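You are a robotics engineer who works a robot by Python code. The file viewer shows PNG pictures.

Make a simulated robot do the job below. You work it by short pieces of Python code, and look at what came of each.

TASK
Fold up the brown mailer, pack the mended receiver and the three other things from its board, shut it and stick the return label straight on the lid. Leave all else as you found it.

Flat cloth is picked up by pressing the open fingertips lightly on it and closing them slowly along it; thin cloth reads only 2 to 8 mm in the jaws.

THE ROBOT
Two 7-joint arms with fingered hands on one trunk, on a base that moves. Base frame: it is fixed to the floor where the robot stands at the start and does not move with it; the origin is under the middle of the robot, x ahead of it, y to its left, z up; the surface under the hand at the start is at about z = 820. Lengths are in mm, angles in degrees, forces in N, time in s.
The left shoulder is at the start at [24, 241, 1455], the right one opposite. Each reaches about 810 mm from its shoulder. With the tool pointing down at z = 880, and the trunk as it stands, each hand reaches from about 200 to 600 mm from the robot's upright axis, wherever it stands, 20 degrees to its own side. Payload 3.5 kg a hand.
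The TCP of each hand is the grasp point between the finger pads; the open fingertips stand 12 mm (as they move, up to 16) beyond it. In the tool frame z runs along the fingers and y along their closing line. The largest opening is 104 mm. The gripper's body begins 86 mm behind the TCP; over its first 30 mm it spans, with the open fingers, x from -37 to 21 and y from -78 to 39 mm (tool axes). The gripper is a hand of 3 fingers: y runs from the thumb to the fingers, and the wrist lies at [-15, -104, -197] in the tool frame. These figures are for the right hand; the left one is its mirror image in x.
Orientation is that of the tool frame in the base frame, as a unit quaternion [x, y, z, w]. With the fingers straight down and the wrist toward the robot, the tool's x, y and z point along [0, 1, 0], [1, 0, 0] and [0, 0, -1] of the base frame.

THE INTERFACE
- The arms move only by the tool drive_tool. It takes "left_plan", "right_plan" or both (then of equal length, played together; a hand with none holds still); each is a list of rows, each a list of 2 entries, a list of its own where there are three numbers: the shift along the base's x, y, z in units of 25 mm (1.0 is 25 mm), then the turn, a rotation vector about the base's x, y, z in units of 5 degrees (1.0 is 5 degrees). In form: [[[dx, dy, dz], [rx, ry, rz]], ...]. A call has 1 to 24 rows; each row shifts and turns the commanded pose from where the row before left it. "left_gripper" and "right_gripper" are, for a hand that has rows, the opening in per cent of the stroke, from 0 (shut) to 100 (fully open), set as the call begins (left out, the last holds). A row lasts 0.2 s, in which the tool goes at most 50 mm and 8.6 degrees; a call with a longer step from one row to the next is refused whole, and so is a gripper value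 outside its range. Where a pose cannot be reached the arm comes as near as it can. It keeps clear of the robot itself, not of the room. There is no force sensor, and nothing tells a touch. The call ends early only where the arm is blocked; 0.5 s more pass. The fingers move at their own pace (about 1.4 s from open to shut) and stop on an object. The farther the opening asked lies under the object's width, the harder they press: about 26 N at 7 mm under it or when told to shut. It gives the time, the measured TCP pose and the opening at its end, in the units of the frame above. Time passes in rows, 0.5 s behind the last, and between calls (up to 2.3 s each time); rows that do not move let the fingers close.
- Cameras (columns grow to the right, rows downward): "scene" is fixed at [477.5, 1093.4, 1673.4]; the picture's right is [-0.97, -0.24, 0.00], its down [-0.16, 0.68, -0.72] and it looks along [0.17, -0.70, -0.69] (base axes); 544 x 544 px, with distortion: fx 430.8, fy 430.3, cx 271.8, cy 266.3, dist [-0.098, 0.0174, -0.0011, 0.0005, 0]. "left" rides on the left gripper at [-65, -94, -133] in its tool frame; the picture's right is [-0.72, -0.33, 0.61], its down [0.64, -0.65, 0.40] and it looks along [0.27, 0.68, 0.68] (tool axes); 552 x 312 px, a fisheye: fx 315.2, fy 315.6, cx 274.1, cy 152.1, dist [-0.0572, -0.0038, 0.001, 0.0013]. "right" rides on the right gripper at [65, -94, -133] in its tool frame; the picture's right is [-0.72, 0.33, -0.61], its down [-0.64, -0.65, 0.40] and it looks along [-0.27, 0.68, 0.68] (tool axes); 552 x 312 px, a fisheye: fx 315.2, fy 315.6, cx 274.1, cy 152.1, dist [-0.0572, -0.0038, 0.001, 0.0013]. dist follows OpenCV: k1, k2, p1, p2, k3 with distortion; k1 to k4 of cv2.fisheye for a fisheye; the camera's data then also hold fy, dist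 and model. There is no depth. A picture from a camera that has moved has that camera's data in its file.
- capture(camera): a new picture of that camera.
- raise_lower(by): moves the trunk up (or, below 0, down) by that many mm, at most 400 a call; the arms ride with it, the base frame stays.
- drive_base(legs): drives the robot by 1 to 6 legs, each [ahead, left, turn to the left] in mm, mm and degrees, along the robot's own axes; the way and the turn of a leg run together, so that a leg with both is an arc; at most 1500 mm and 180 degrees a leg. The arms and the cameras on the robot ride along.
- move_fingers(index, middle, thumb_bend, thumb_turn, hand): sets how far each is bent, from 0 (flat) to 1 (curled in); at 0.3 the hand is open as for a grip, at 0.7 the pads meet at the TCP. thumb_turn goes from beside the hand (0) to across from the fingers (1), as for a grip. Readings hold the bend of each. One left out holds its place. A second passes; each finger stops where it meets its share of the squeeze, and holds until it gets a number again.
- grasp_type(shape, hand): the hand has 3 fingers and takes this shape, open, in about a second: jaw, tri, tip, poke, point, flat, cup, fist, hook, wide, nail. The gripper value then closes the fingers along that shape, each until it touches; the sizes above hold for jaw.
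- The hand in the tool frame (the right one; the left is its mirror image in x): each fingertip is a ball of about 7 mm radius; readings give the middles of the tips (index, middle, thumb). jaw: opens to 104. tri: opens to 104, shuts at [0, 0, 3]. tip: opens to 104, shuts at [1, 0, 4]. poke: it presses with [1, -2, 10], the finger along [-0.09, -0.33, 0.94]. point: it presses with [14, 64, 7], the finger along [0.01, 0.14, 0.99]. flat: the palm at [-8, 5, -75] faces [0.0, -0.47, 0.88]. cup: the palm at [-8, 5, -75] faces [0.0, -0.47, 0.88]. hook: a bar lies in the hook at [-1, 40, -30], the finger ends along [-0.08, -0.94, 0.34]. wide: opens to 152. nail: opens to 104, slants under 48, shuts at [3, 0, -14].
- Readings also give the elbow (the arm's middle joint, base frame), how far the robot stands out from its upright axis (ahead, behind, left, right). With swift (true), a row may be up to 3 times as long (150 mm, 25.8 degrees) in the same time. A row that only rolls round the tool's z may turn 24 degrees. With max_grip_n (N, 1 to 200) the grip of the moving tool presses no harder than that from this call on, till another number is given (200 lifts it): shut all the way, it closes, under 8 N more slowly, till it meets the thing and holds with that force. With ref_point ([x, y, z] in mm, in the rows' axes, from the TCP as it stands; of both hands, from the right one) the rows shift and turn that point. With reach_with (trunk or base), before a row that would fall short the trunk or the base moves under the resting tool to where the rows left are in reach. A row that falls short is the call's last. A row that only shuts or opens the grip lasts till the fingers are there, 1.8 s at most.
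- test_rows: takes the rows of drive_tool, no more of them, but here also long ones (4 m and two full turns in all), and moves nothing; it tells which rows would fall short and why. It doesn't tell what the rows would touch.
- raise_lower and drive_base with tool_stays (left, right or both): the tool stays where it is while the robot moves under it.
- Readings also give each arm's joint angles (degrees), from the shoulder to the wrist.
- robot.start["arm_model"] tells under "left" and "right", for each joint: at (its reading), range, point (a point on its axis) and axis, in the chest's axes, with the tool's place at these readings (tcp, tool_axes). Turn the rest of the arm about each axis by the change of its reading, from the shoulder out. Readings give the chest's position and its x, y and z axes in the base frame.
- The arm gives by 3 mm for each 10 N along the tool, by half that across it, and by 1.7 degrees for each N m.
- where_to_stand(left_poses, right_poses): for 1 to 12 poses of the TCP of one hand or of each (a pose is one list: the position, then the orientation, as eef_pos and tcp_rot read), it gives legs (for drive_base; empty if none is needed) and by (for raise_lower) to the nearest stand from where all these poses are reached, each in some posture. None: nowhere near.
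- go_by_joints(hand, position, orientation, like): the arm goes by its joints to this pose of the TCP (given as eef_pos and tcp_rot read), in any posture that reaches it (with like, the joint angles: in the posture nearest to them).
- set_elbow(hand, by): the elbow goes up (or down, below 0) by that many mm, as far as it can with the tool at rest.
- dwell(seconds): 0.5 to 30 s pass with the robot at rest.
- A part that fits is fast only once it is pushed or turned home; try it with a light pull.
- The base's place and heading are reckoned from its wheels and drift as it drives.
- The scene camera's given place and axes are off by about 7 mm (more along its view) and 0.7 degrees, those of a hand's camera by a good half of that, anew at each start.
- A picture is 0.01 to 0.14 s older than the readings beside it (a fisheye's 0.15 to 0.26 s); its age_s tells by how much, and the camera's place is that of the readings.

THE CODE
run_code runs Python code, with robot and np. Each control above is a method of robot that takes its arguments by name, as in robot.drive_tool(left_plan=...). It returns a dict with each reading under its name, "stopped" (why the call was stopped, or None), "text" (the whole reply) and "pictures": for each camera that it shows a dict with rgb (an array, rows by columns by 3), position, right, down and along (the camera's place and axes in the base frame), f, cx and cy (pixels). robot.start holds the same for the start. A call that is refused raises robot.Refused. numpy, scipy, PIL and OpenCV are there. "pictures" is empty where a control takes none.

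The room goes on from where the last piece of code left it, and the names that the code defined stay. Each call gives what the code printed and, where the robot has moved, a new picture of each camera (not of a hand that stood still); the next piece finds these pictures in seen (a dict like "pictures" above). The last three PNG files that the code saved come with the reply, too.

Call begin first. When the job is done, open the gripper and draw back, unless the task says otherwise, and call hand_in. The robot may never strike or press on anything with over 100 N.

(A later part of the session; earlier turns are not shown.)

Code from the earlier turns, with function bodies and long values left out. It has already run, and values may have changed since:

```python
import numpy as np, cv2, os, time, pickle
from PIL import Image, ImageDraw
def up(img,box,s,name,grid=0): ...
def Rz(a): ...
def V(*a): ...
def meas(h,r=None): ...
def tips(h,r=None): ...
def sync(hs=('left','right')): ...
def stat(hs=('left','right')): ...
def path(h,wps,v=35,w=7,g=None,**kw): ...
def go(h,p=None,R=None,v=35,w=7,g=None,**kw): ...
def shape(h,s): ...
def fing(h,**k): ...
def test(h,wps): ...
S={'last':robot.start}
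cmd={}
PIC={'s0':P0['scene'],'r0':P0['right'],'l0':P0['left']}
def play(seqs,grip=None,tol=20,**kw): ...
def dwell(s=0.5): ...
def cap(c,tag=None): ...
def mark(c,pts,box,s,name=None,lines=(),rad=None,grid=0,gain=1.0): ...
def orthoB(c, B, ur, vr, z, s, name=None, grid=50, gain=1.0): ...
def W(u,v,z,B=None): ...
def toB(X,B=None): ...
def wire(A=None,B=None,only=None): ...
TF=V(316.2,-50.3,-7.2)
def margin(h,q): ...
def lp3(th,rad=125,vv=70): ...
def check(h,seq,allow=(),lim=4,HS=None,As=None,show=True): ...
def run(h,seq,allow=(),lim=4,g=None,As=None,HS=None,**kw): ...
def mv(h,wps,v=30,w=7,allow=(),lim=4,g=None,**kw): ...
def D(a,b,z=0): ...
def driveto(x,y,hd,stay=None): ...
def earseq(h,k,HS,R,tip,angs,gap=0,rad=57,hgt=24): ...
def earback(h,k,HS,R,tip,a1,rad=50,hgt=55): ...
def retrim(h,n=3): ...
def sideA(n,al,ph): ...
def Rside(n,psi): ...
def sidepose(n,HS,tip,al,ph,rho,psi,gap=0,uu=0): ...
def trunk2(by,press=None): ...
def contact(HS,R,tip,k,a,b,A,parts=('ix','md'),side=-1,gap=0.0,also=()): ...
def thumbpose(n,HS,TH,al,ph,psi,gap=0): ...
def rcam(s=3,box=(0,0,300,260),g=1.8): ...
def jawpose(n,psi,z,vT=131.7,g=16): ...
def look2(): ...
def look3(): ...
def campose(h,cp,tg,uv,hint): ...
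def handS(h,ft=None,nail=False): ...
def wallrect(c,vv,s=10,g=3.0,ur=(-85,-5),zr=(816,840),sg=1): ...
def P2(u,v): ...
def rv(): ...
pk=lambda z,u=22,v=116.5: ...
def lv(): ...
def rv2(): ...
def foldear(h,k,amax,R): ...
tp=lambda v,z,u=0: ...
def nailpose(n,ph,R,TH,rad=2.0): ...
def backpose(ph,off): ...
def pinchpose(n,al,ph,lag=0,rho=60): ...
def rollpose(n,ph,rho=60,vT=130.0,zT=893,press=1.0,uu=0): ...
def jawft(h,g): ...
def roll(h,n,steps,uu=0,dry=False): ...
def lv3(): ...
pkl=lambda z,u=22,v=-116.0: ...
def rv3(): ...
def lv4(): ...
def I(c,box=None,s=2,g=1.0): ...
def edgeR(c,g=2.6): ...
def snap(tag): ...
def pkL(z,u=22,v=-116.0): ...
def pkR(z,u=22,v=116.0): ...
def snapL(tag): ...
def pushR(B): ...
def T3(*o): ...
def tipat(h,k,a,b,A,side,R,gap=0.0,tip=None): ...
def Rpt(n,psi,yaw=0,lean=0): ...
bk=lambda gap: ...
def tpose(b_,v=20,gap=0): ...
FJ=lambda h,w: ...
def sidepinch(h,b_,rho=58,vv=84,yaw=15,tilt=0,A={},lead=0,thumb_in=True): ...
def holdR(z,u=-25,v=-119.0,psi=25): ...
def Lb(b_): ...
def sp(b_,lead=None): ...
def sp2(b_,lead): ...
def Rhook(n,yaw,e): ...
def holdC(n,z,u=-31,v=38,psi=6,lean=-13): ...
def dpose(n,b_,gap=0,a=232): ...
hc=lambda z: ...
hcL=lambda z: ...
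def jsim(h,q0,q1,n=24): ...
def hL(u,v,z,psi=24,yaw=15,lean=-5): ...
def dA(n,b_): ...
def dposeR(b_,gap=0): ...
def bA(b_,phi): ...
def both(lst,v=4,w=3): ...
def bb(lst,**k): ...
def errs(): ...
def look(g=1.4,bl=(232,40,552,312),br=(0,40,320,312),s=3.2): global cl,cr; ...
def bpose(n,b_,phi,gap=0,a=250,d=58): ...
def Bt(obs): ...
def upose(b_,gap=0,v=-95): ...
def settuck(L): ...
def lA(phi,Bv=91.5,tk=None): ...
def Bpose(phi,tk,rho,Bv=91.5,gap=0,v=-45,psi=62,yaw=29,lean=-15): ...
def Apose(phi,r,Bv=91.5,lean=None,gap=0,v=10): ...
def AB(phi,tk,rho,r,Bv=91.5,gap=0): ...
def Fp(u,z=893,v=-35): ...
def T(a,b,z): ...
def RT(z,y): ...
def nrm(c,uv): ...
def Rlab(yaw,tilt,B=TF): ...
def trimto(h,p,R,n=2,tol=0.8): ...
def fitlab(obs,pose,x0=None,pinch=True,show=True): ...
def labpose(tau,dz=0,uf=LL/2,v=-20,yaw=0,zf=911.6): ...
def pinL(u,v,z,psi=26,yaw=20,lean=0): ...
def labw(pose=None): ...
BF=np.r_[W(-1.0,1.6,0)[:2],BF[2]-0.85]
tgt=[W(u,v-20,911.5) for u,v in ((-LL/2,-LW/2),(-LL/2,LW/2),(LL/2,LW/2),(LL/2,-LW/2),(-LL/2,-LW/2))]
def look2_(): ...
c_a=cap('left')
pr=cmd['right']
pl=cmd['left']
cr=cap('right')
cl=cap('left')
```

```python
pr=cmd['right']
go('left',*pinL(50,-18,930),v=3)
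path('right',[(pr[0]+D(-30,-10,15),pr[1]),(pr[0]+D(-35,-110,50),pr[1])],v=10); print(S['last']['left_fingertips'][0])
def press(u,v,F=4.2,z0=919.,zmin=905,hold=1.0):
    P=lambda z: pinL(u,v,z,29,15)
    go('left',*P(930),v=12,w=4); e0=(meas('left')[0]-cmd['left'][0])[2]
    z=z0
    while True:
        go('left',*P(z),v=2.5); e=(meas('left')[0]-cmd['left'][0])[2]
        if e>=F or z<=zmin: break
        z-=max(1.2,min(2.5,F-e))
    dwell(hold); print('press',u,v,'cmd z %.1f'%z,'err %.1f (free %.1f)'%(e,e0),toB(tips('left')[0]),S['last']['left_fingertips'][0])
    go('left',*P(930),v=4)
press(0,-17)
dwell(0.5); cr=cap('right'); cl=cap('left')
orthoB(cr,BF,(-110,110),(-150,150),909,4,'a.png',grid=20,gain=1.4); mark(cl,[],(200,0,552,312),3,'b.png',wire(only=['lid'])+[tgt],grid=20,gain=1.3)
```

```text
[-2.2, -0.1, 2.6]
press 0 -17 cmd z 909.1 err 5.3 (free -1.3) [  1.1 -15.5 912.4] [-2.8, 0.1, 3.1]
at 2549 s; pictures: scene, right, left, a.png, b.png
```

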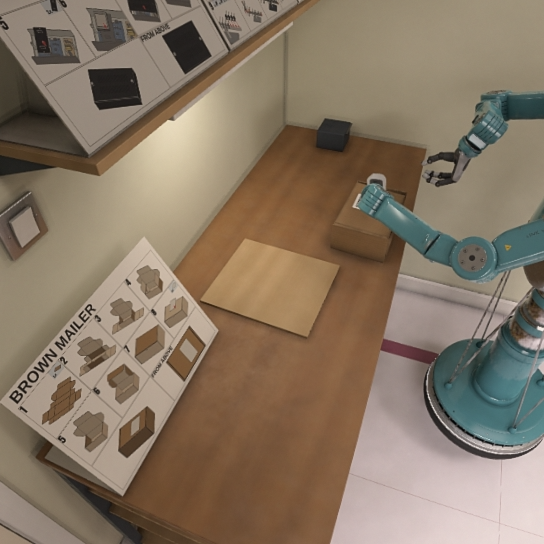

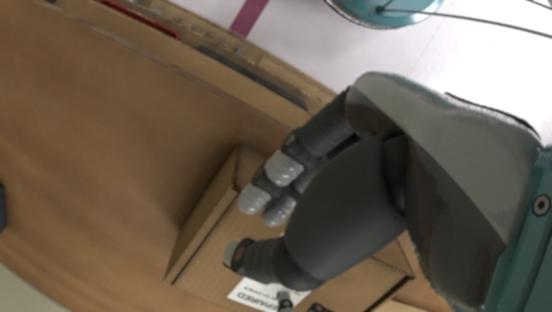

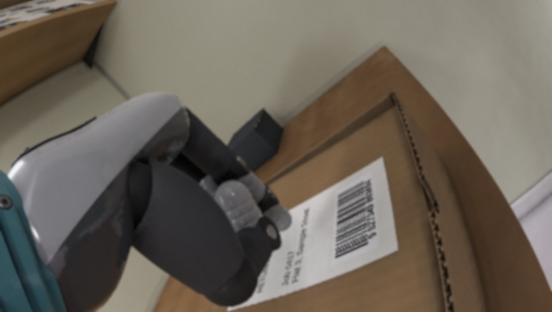

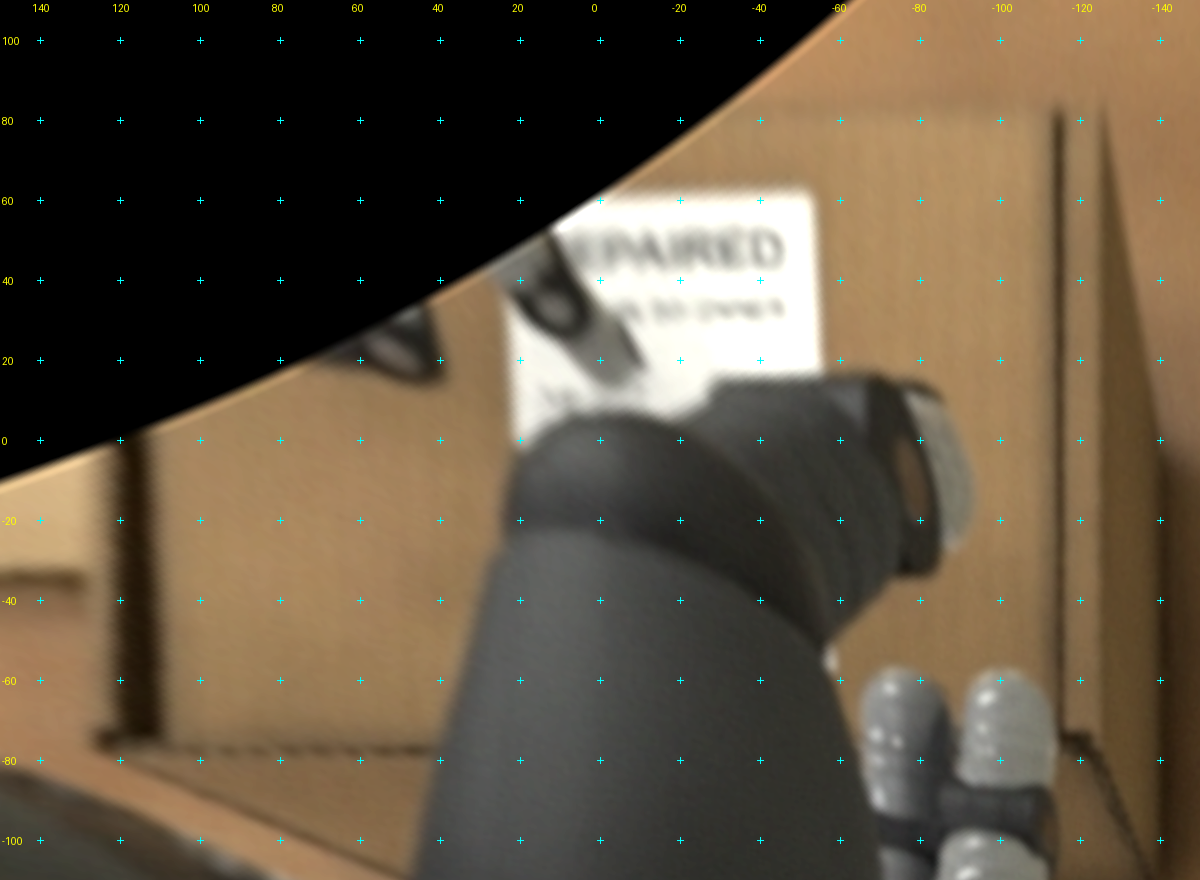

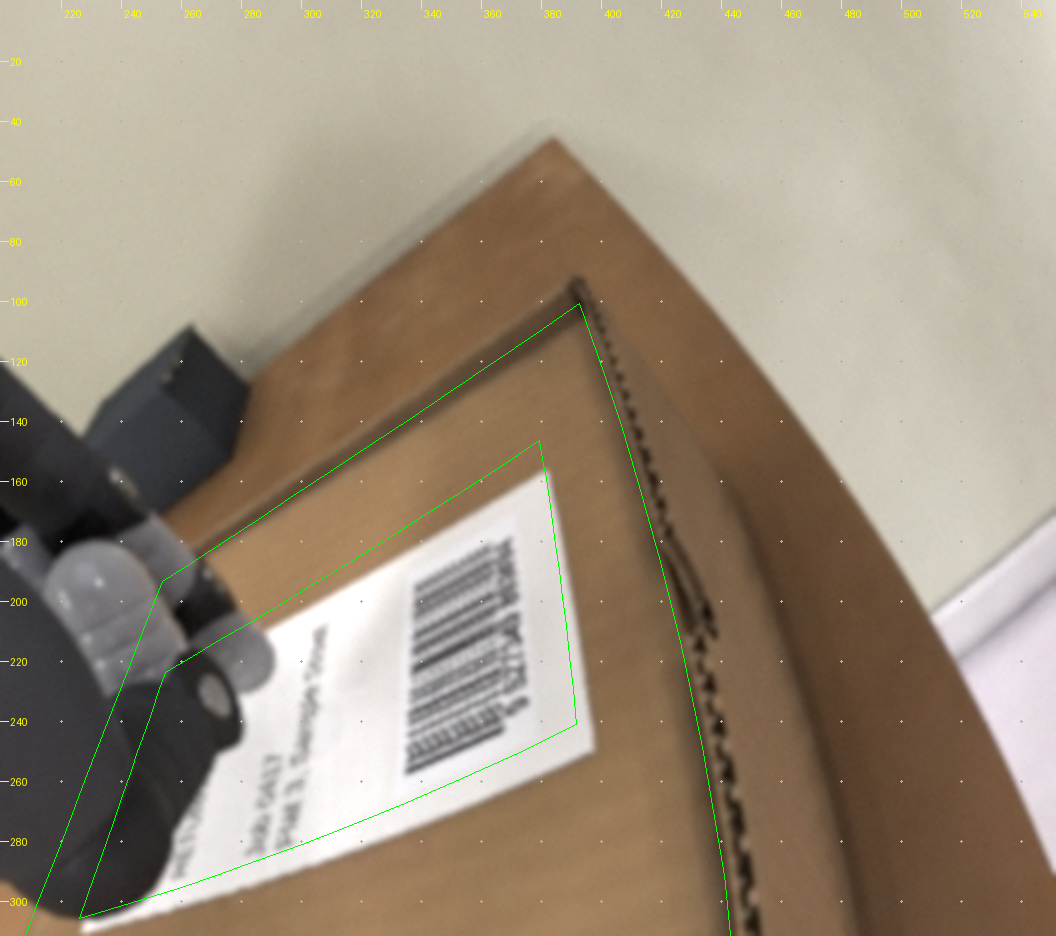

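```python
for u,v in ((-47,-45),(-47,-18),(-47,9),(0,10),(47,12),(47,-16),(47,-43),(0,-44),(-24,-18),(24,-17)):
    press(u,v,F=3.4,z0=916.5+u*0.05,zmin=903,hold=0.8)
go('left',*pinL(20,60,975,32,15),v=12,w=4)
dwell(0.5); cl=cap('left'); mark(cl,[],(200,0,552,312),3,'b.png',wire(only=['lid']),grid=20,gain=1.3)
```

```text
press -47 -45 cmd z 907.5 err 3.6 (free -1.3) [-44.6 -44.7 911.9] [-0.8, 0.7, 3.4]
press -47 -18 cmd z 905.9 err 5.0 (free -0.8) [-45.2 -17.1 910.7] [-1.5, 0.9, 2.9]
press -47 9 cmd z 906.5 err 5.8 (free -1.6) [-46.2  10.2 910.7] [-2.3, 1.6, 3.3]
press 0 10 cmd z 910.3 err 3.6 (free -3.1) [ -0.5  12.5 913.5] [-3.9, -2.9, 1.6]
press 47 12 cmd z 911.4 err 4.6 (free -3.0) [ 48.9  12.6 914.2] [-2.7, -2.8, 3.0]
press 47 -16 cmd z 911.4 err 3.8 (free -3.2) [ 49.7 -15.7 914.8] [-1.9, 3.0, 4.0]
press 47 -43 cmd z 911.8 err 4.0 (free -0.6) [ 49.4 -42.  915.7] [-1.5, 0.7, 2.7]
press 0 -44 cmd z 910.3 err 3.6 (free -2.6) [  1.7 -41.3 912.6] [-2.5, -0.9, 3.2]
press -24 -18 cmd z 907.6 err 4.5 (free -0.2) [-22.1 -17.  913.3] [-2.3, 0.4, 3.0]
press 24 -17 cmd z 911.5 err 3.7 (free -2.0) [ 25.7 -14.6 914.7] [-2.3, 0.4, 3.0]
at 2621 s; pictures: scene, left, b.png
```

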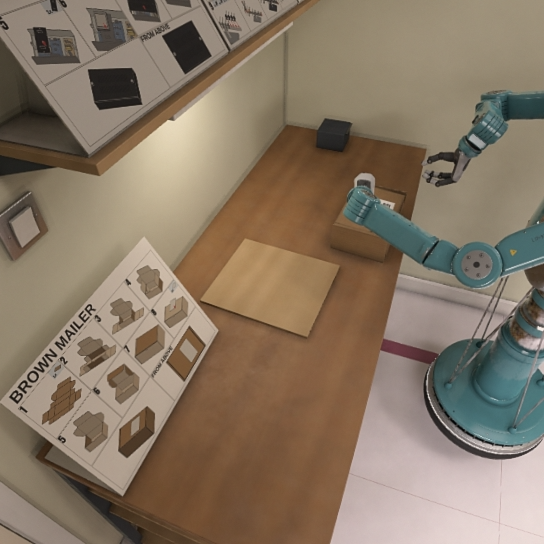

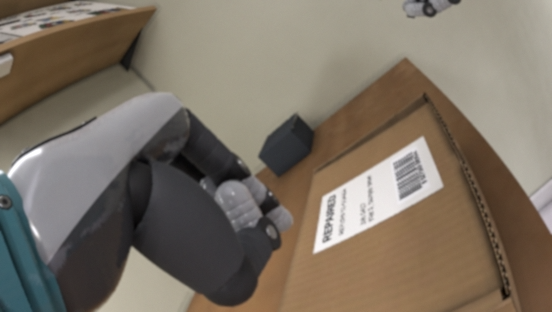

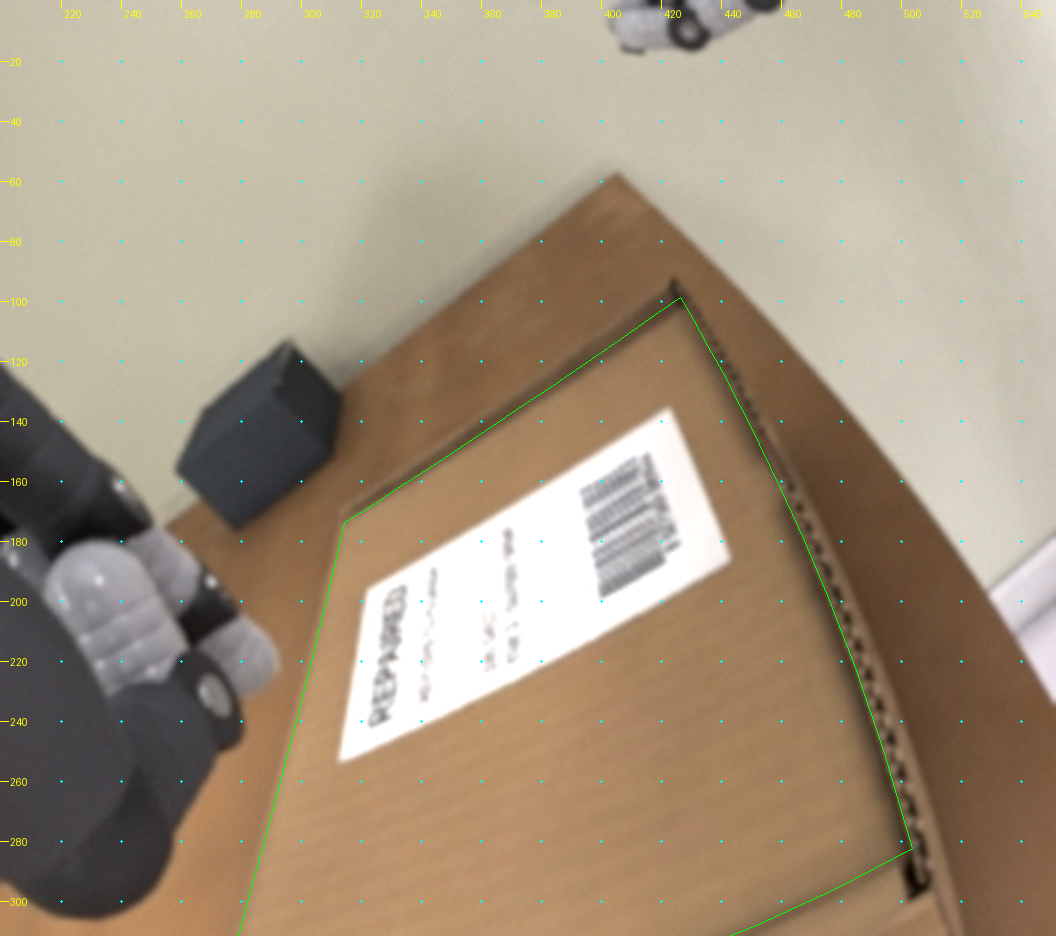

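```python
for u,v in ((24,11),(-24,10),(-24,-45),(24,-44)):
    press(u,v,F=3.2,z0=915.5+u*0.05,zmin=903,hold=0.8)
mv('left',[pinL(10,60,975,32,15),pinL(-10,190,1010,42,10)],v=15,w=4)
p,R=labpose(26,0); pv=W(-55,-35,1075)
print(test('right',[(pv,R)])[:120])
mv('right',[(pv,R)],v=15,w=4); dwell(0.8)
cr=cap('right'); cl=cap('left'); PIC['fin_r']=cr; PIC['fin_l']=cl
orthoB(cr,BF,(-110,110),(-150,150),908,4,'a.png',grid=20,gain=1.3); mark(cl,[],(260,80,552,312),3.6,'b.png',wire(only=['oL','F','B','sL','sR']),grid=20,gain=1.3)
```

```text
press 24 11 cmd z 910.5 err 3.7 (free -2.1) [ 26.9  12.  913.3] [-2.1, 0.5, 3.4]
press -24 10 cmd z 908.1 err 3.4 (free -0.5) [-23.1  10.8 911.8] [-1.6, 1.5, 2.7]
press -24 -45 cmd z 906.9 err 5.8 (free -3.6) [-23.9 -42.9 913.1] [-1.9, 1.2, 2.5]
press 24 -44 cmd z 910.5 err 4.0 (free -3.5) [ 24.8 -41.7 913.9] [-2.3, -0.2, 2.8]
left ik 0 margin 32 hands (141, 'palm', 'th3') | 
every row is in reach
right fingertips at the last pose, as now bent (base frame): [[380.0, -1.0, 1069.0], [384.0, 14.0,
right ik 0 margin 13 hands (215, 'md3', 'md1') |
at 2658 s; pictures: scene, right, left, a.png, b.png
```

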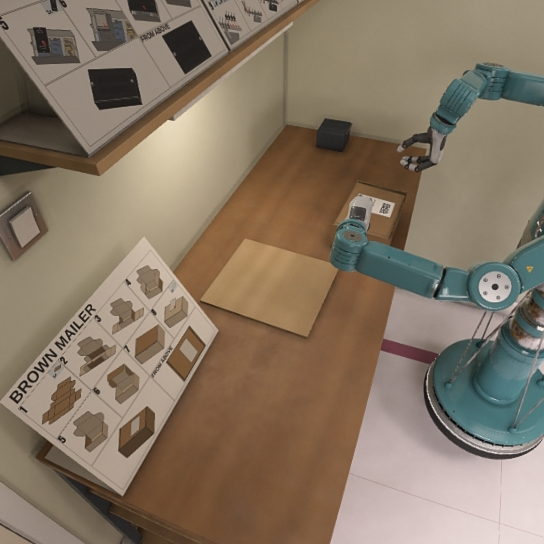

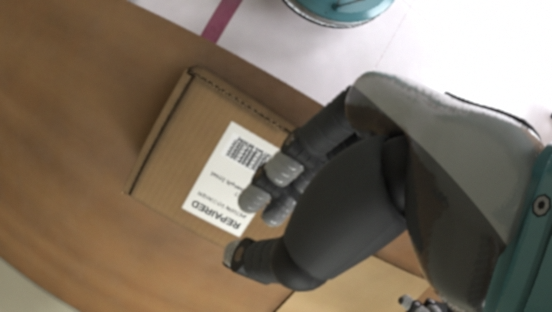

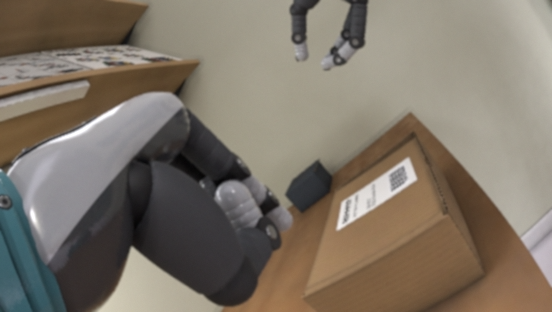

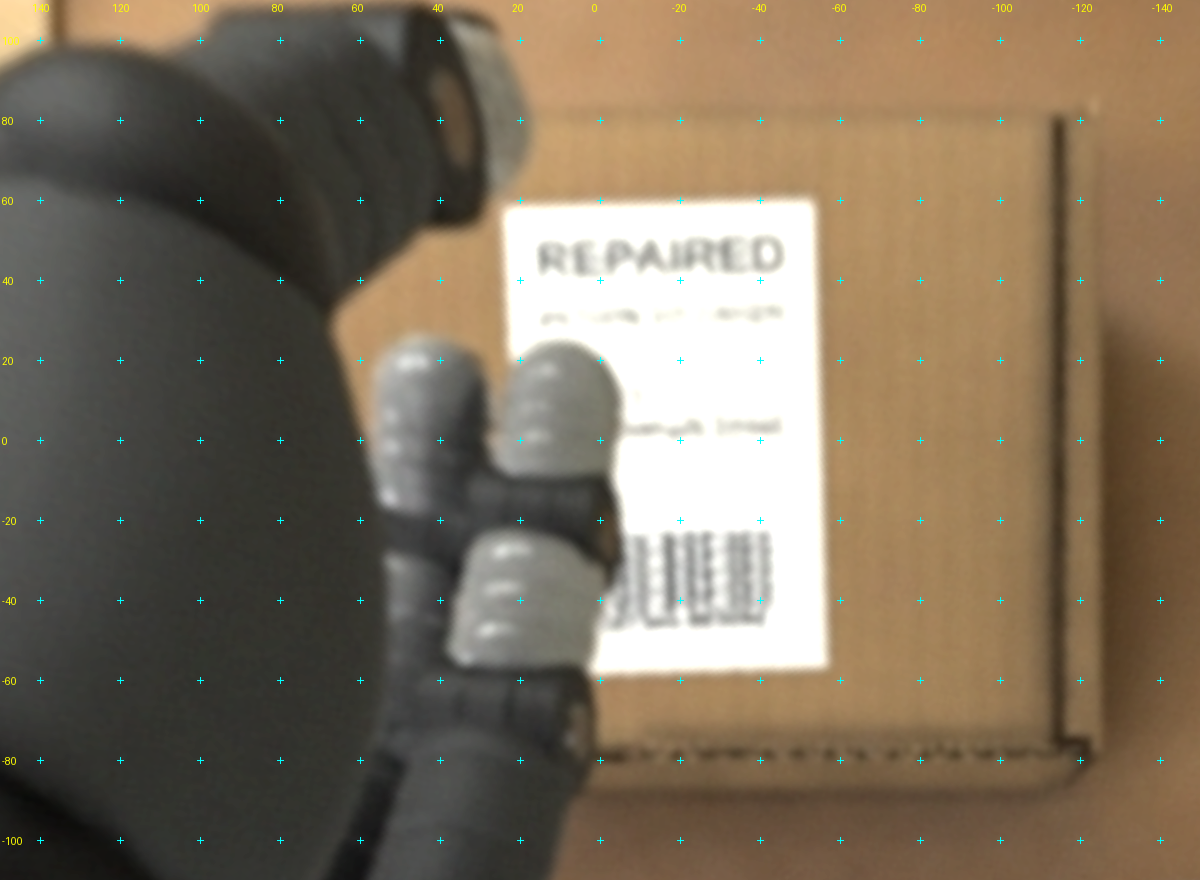

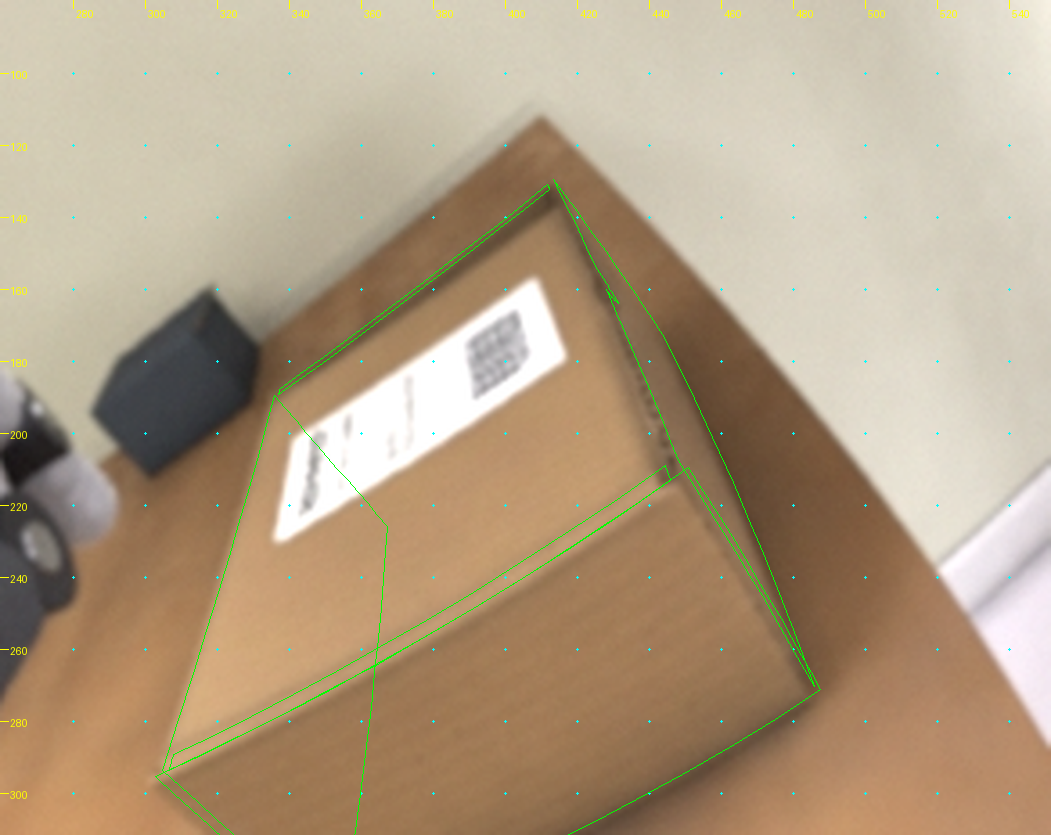

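```python
s0=cap('scene')
mv('left',[pinL(-130,270,1080,42,15)],v=18,w=4)
pr=cmd['right']; mv('right',[(W(-130,-210,1090),Rlab(-10,15,BF))],v=18,w=4)
shape('left','jaw'); shape('right','jaw'); sync()
play({'left':[cmd['left']],'right':[cmd['right']]},{'left':100,'right':100},max_grip_n=200)
s1=cap('scene'); l1=cap('left')
for i in range(3): dwell(30)
s2=cap('scene'); l2=cap('left'); stat(); print(toB(S['last']['right_elbow'],TF))
st=robot.start['pictures']['scene']
a=Image.new('RGB',(1632,816)); a.paste(I(st,None,1.5),(0,0)); a.paste(I(s2,None,1.5),(816,0)); a.save('a.png')
b=Image.new('RGB',(1530,850)); b.paste(I(s1,(322,170,412,270),8.5),(0,0)); b.paste(I(s2,(322,170,412,270),8.5),(765,0)); b.save('b.png')
g=lambda c:cv2.GaussianBlur(np.asarray(c['rgb']).astype(np.float32).mean(2),(0,0),1.0)
d=np.abs(g(s1)-g(s2))[175:268,325:412]; print('box change over 90 s: max %.1f mean %.2f'%(d.max(),d.mean()))
I(l2,None,2).save('c.png')
```

```text
left ik 0 margin 36 hands (216, 'md1', 'md2') | 
right ik 0 margin 2 hands (264, 'wrist', 'ix1') | 
left p [ 365.2  321.4 1079.9] err [0. 0. 0.] a 0.0 w 102.8 jaw q [22, 60, -5, 95, 134, -71, -70] elb [95, 594, 1103]
right p [ 276.7 -154.7 1088.3] err [0. 0. 0.] a 0.1 w 97.7 jaw q [91, 46, -86, 142, 52, -101, -80] elb [75, -360, 1230]
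[-200.7 -337.6 1229.7]
box change over 90 s: max 1.7 mean 0.25
at 2756 s; pictures: scene, right, left, a.png, b.png, c.png
```

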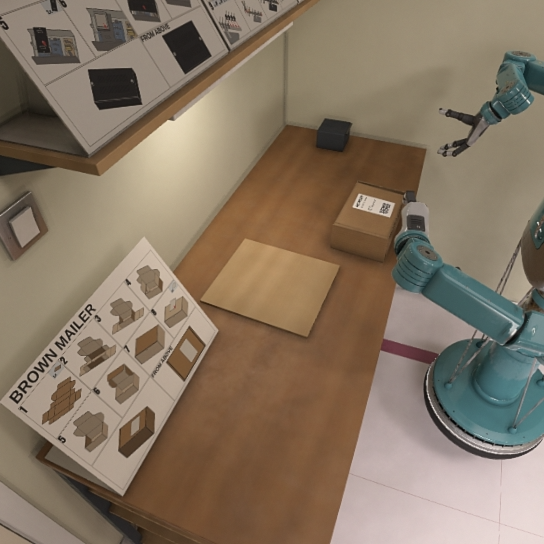

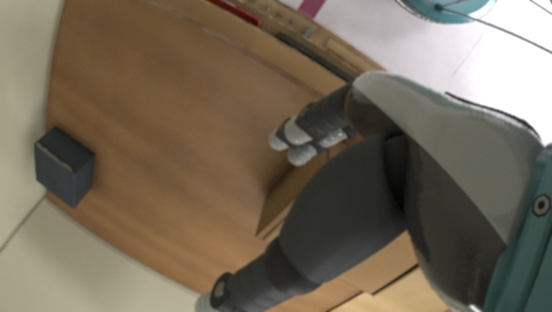

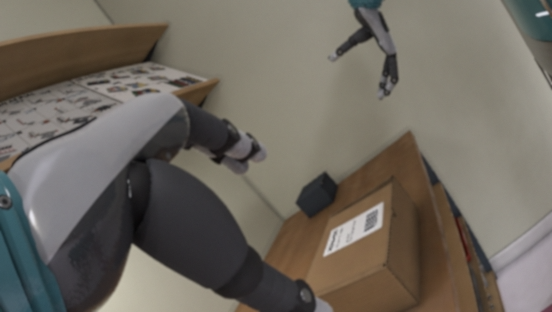

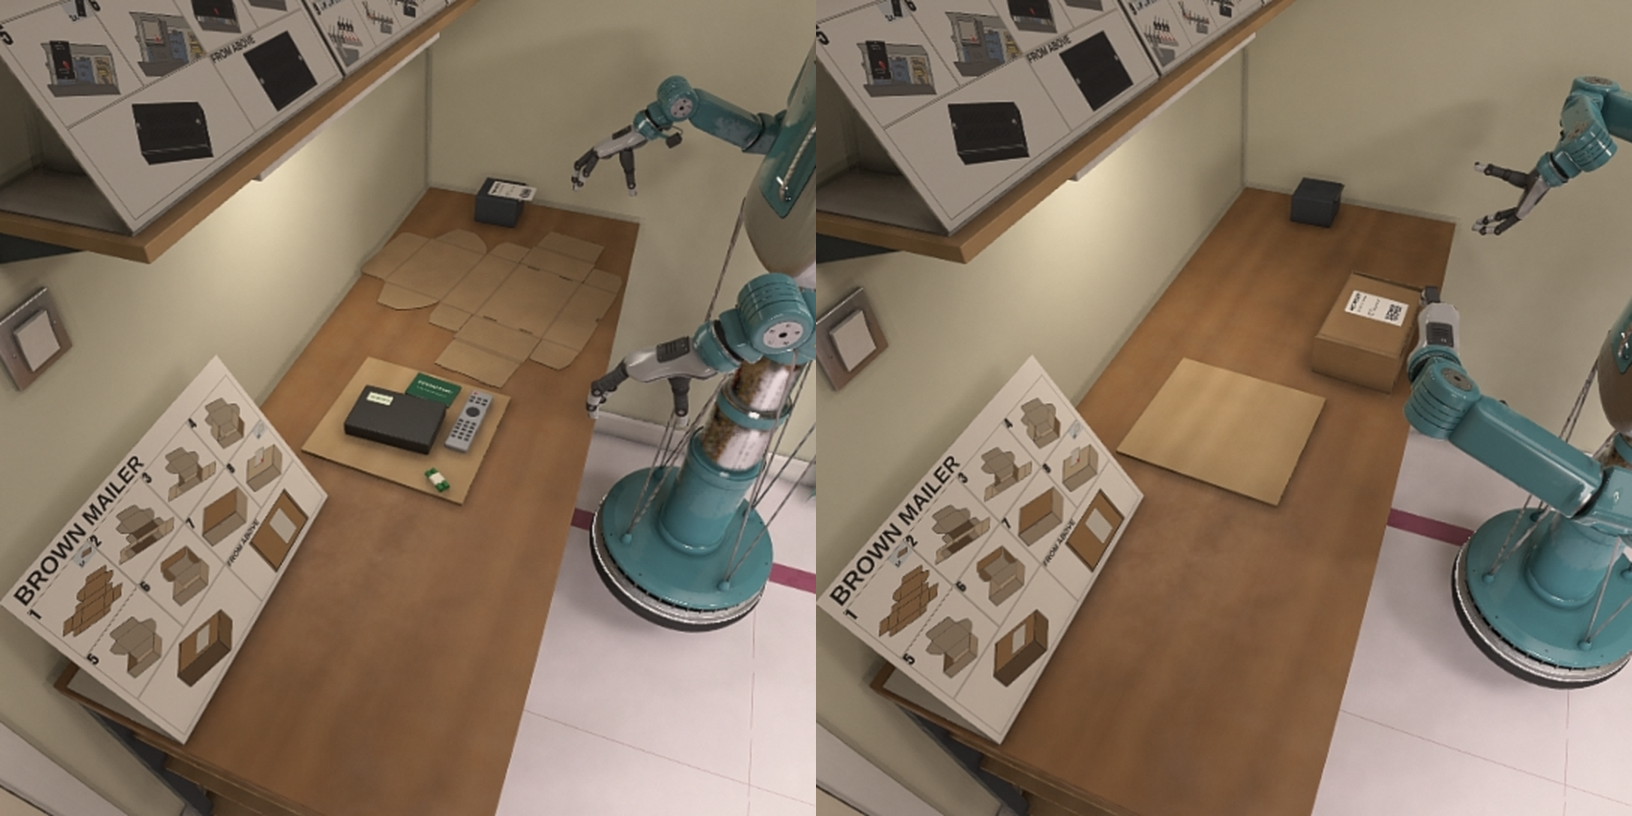

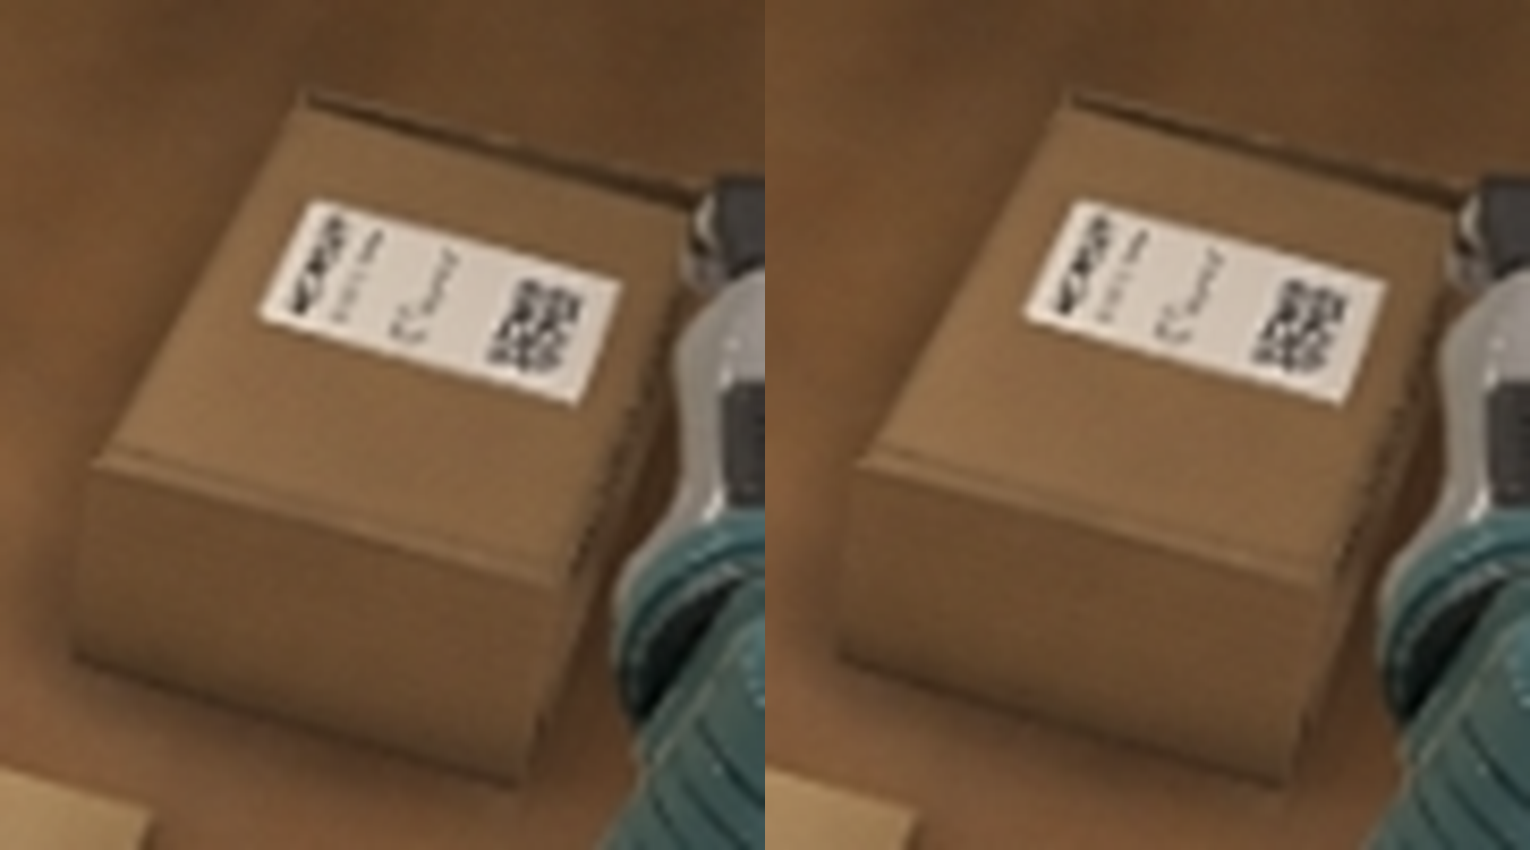

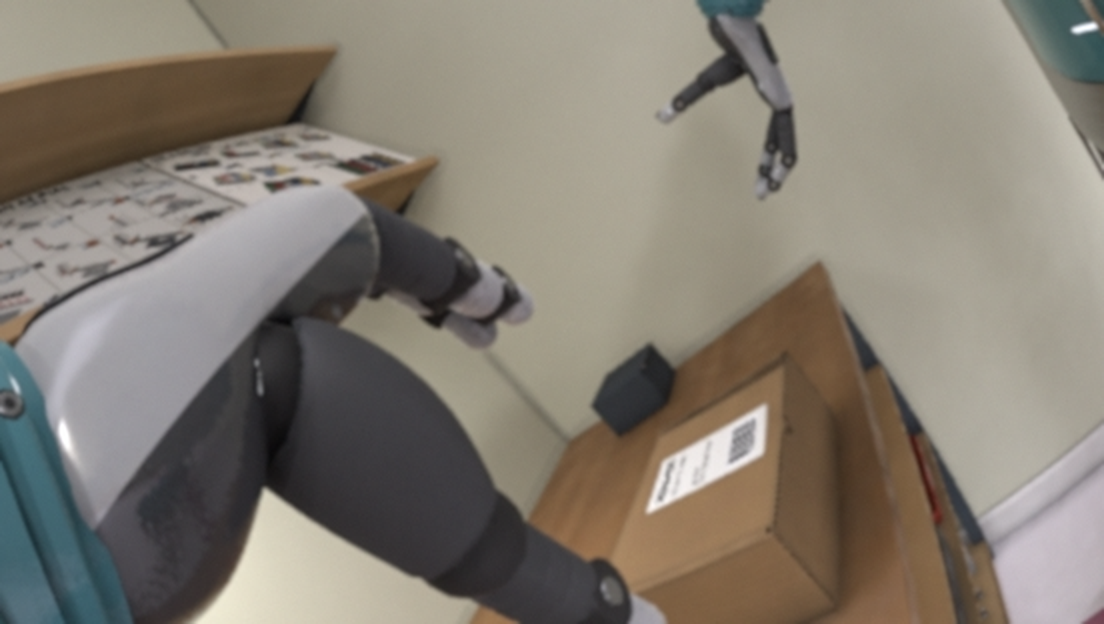

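Request:
hand_in()

```text
Handed in.
```

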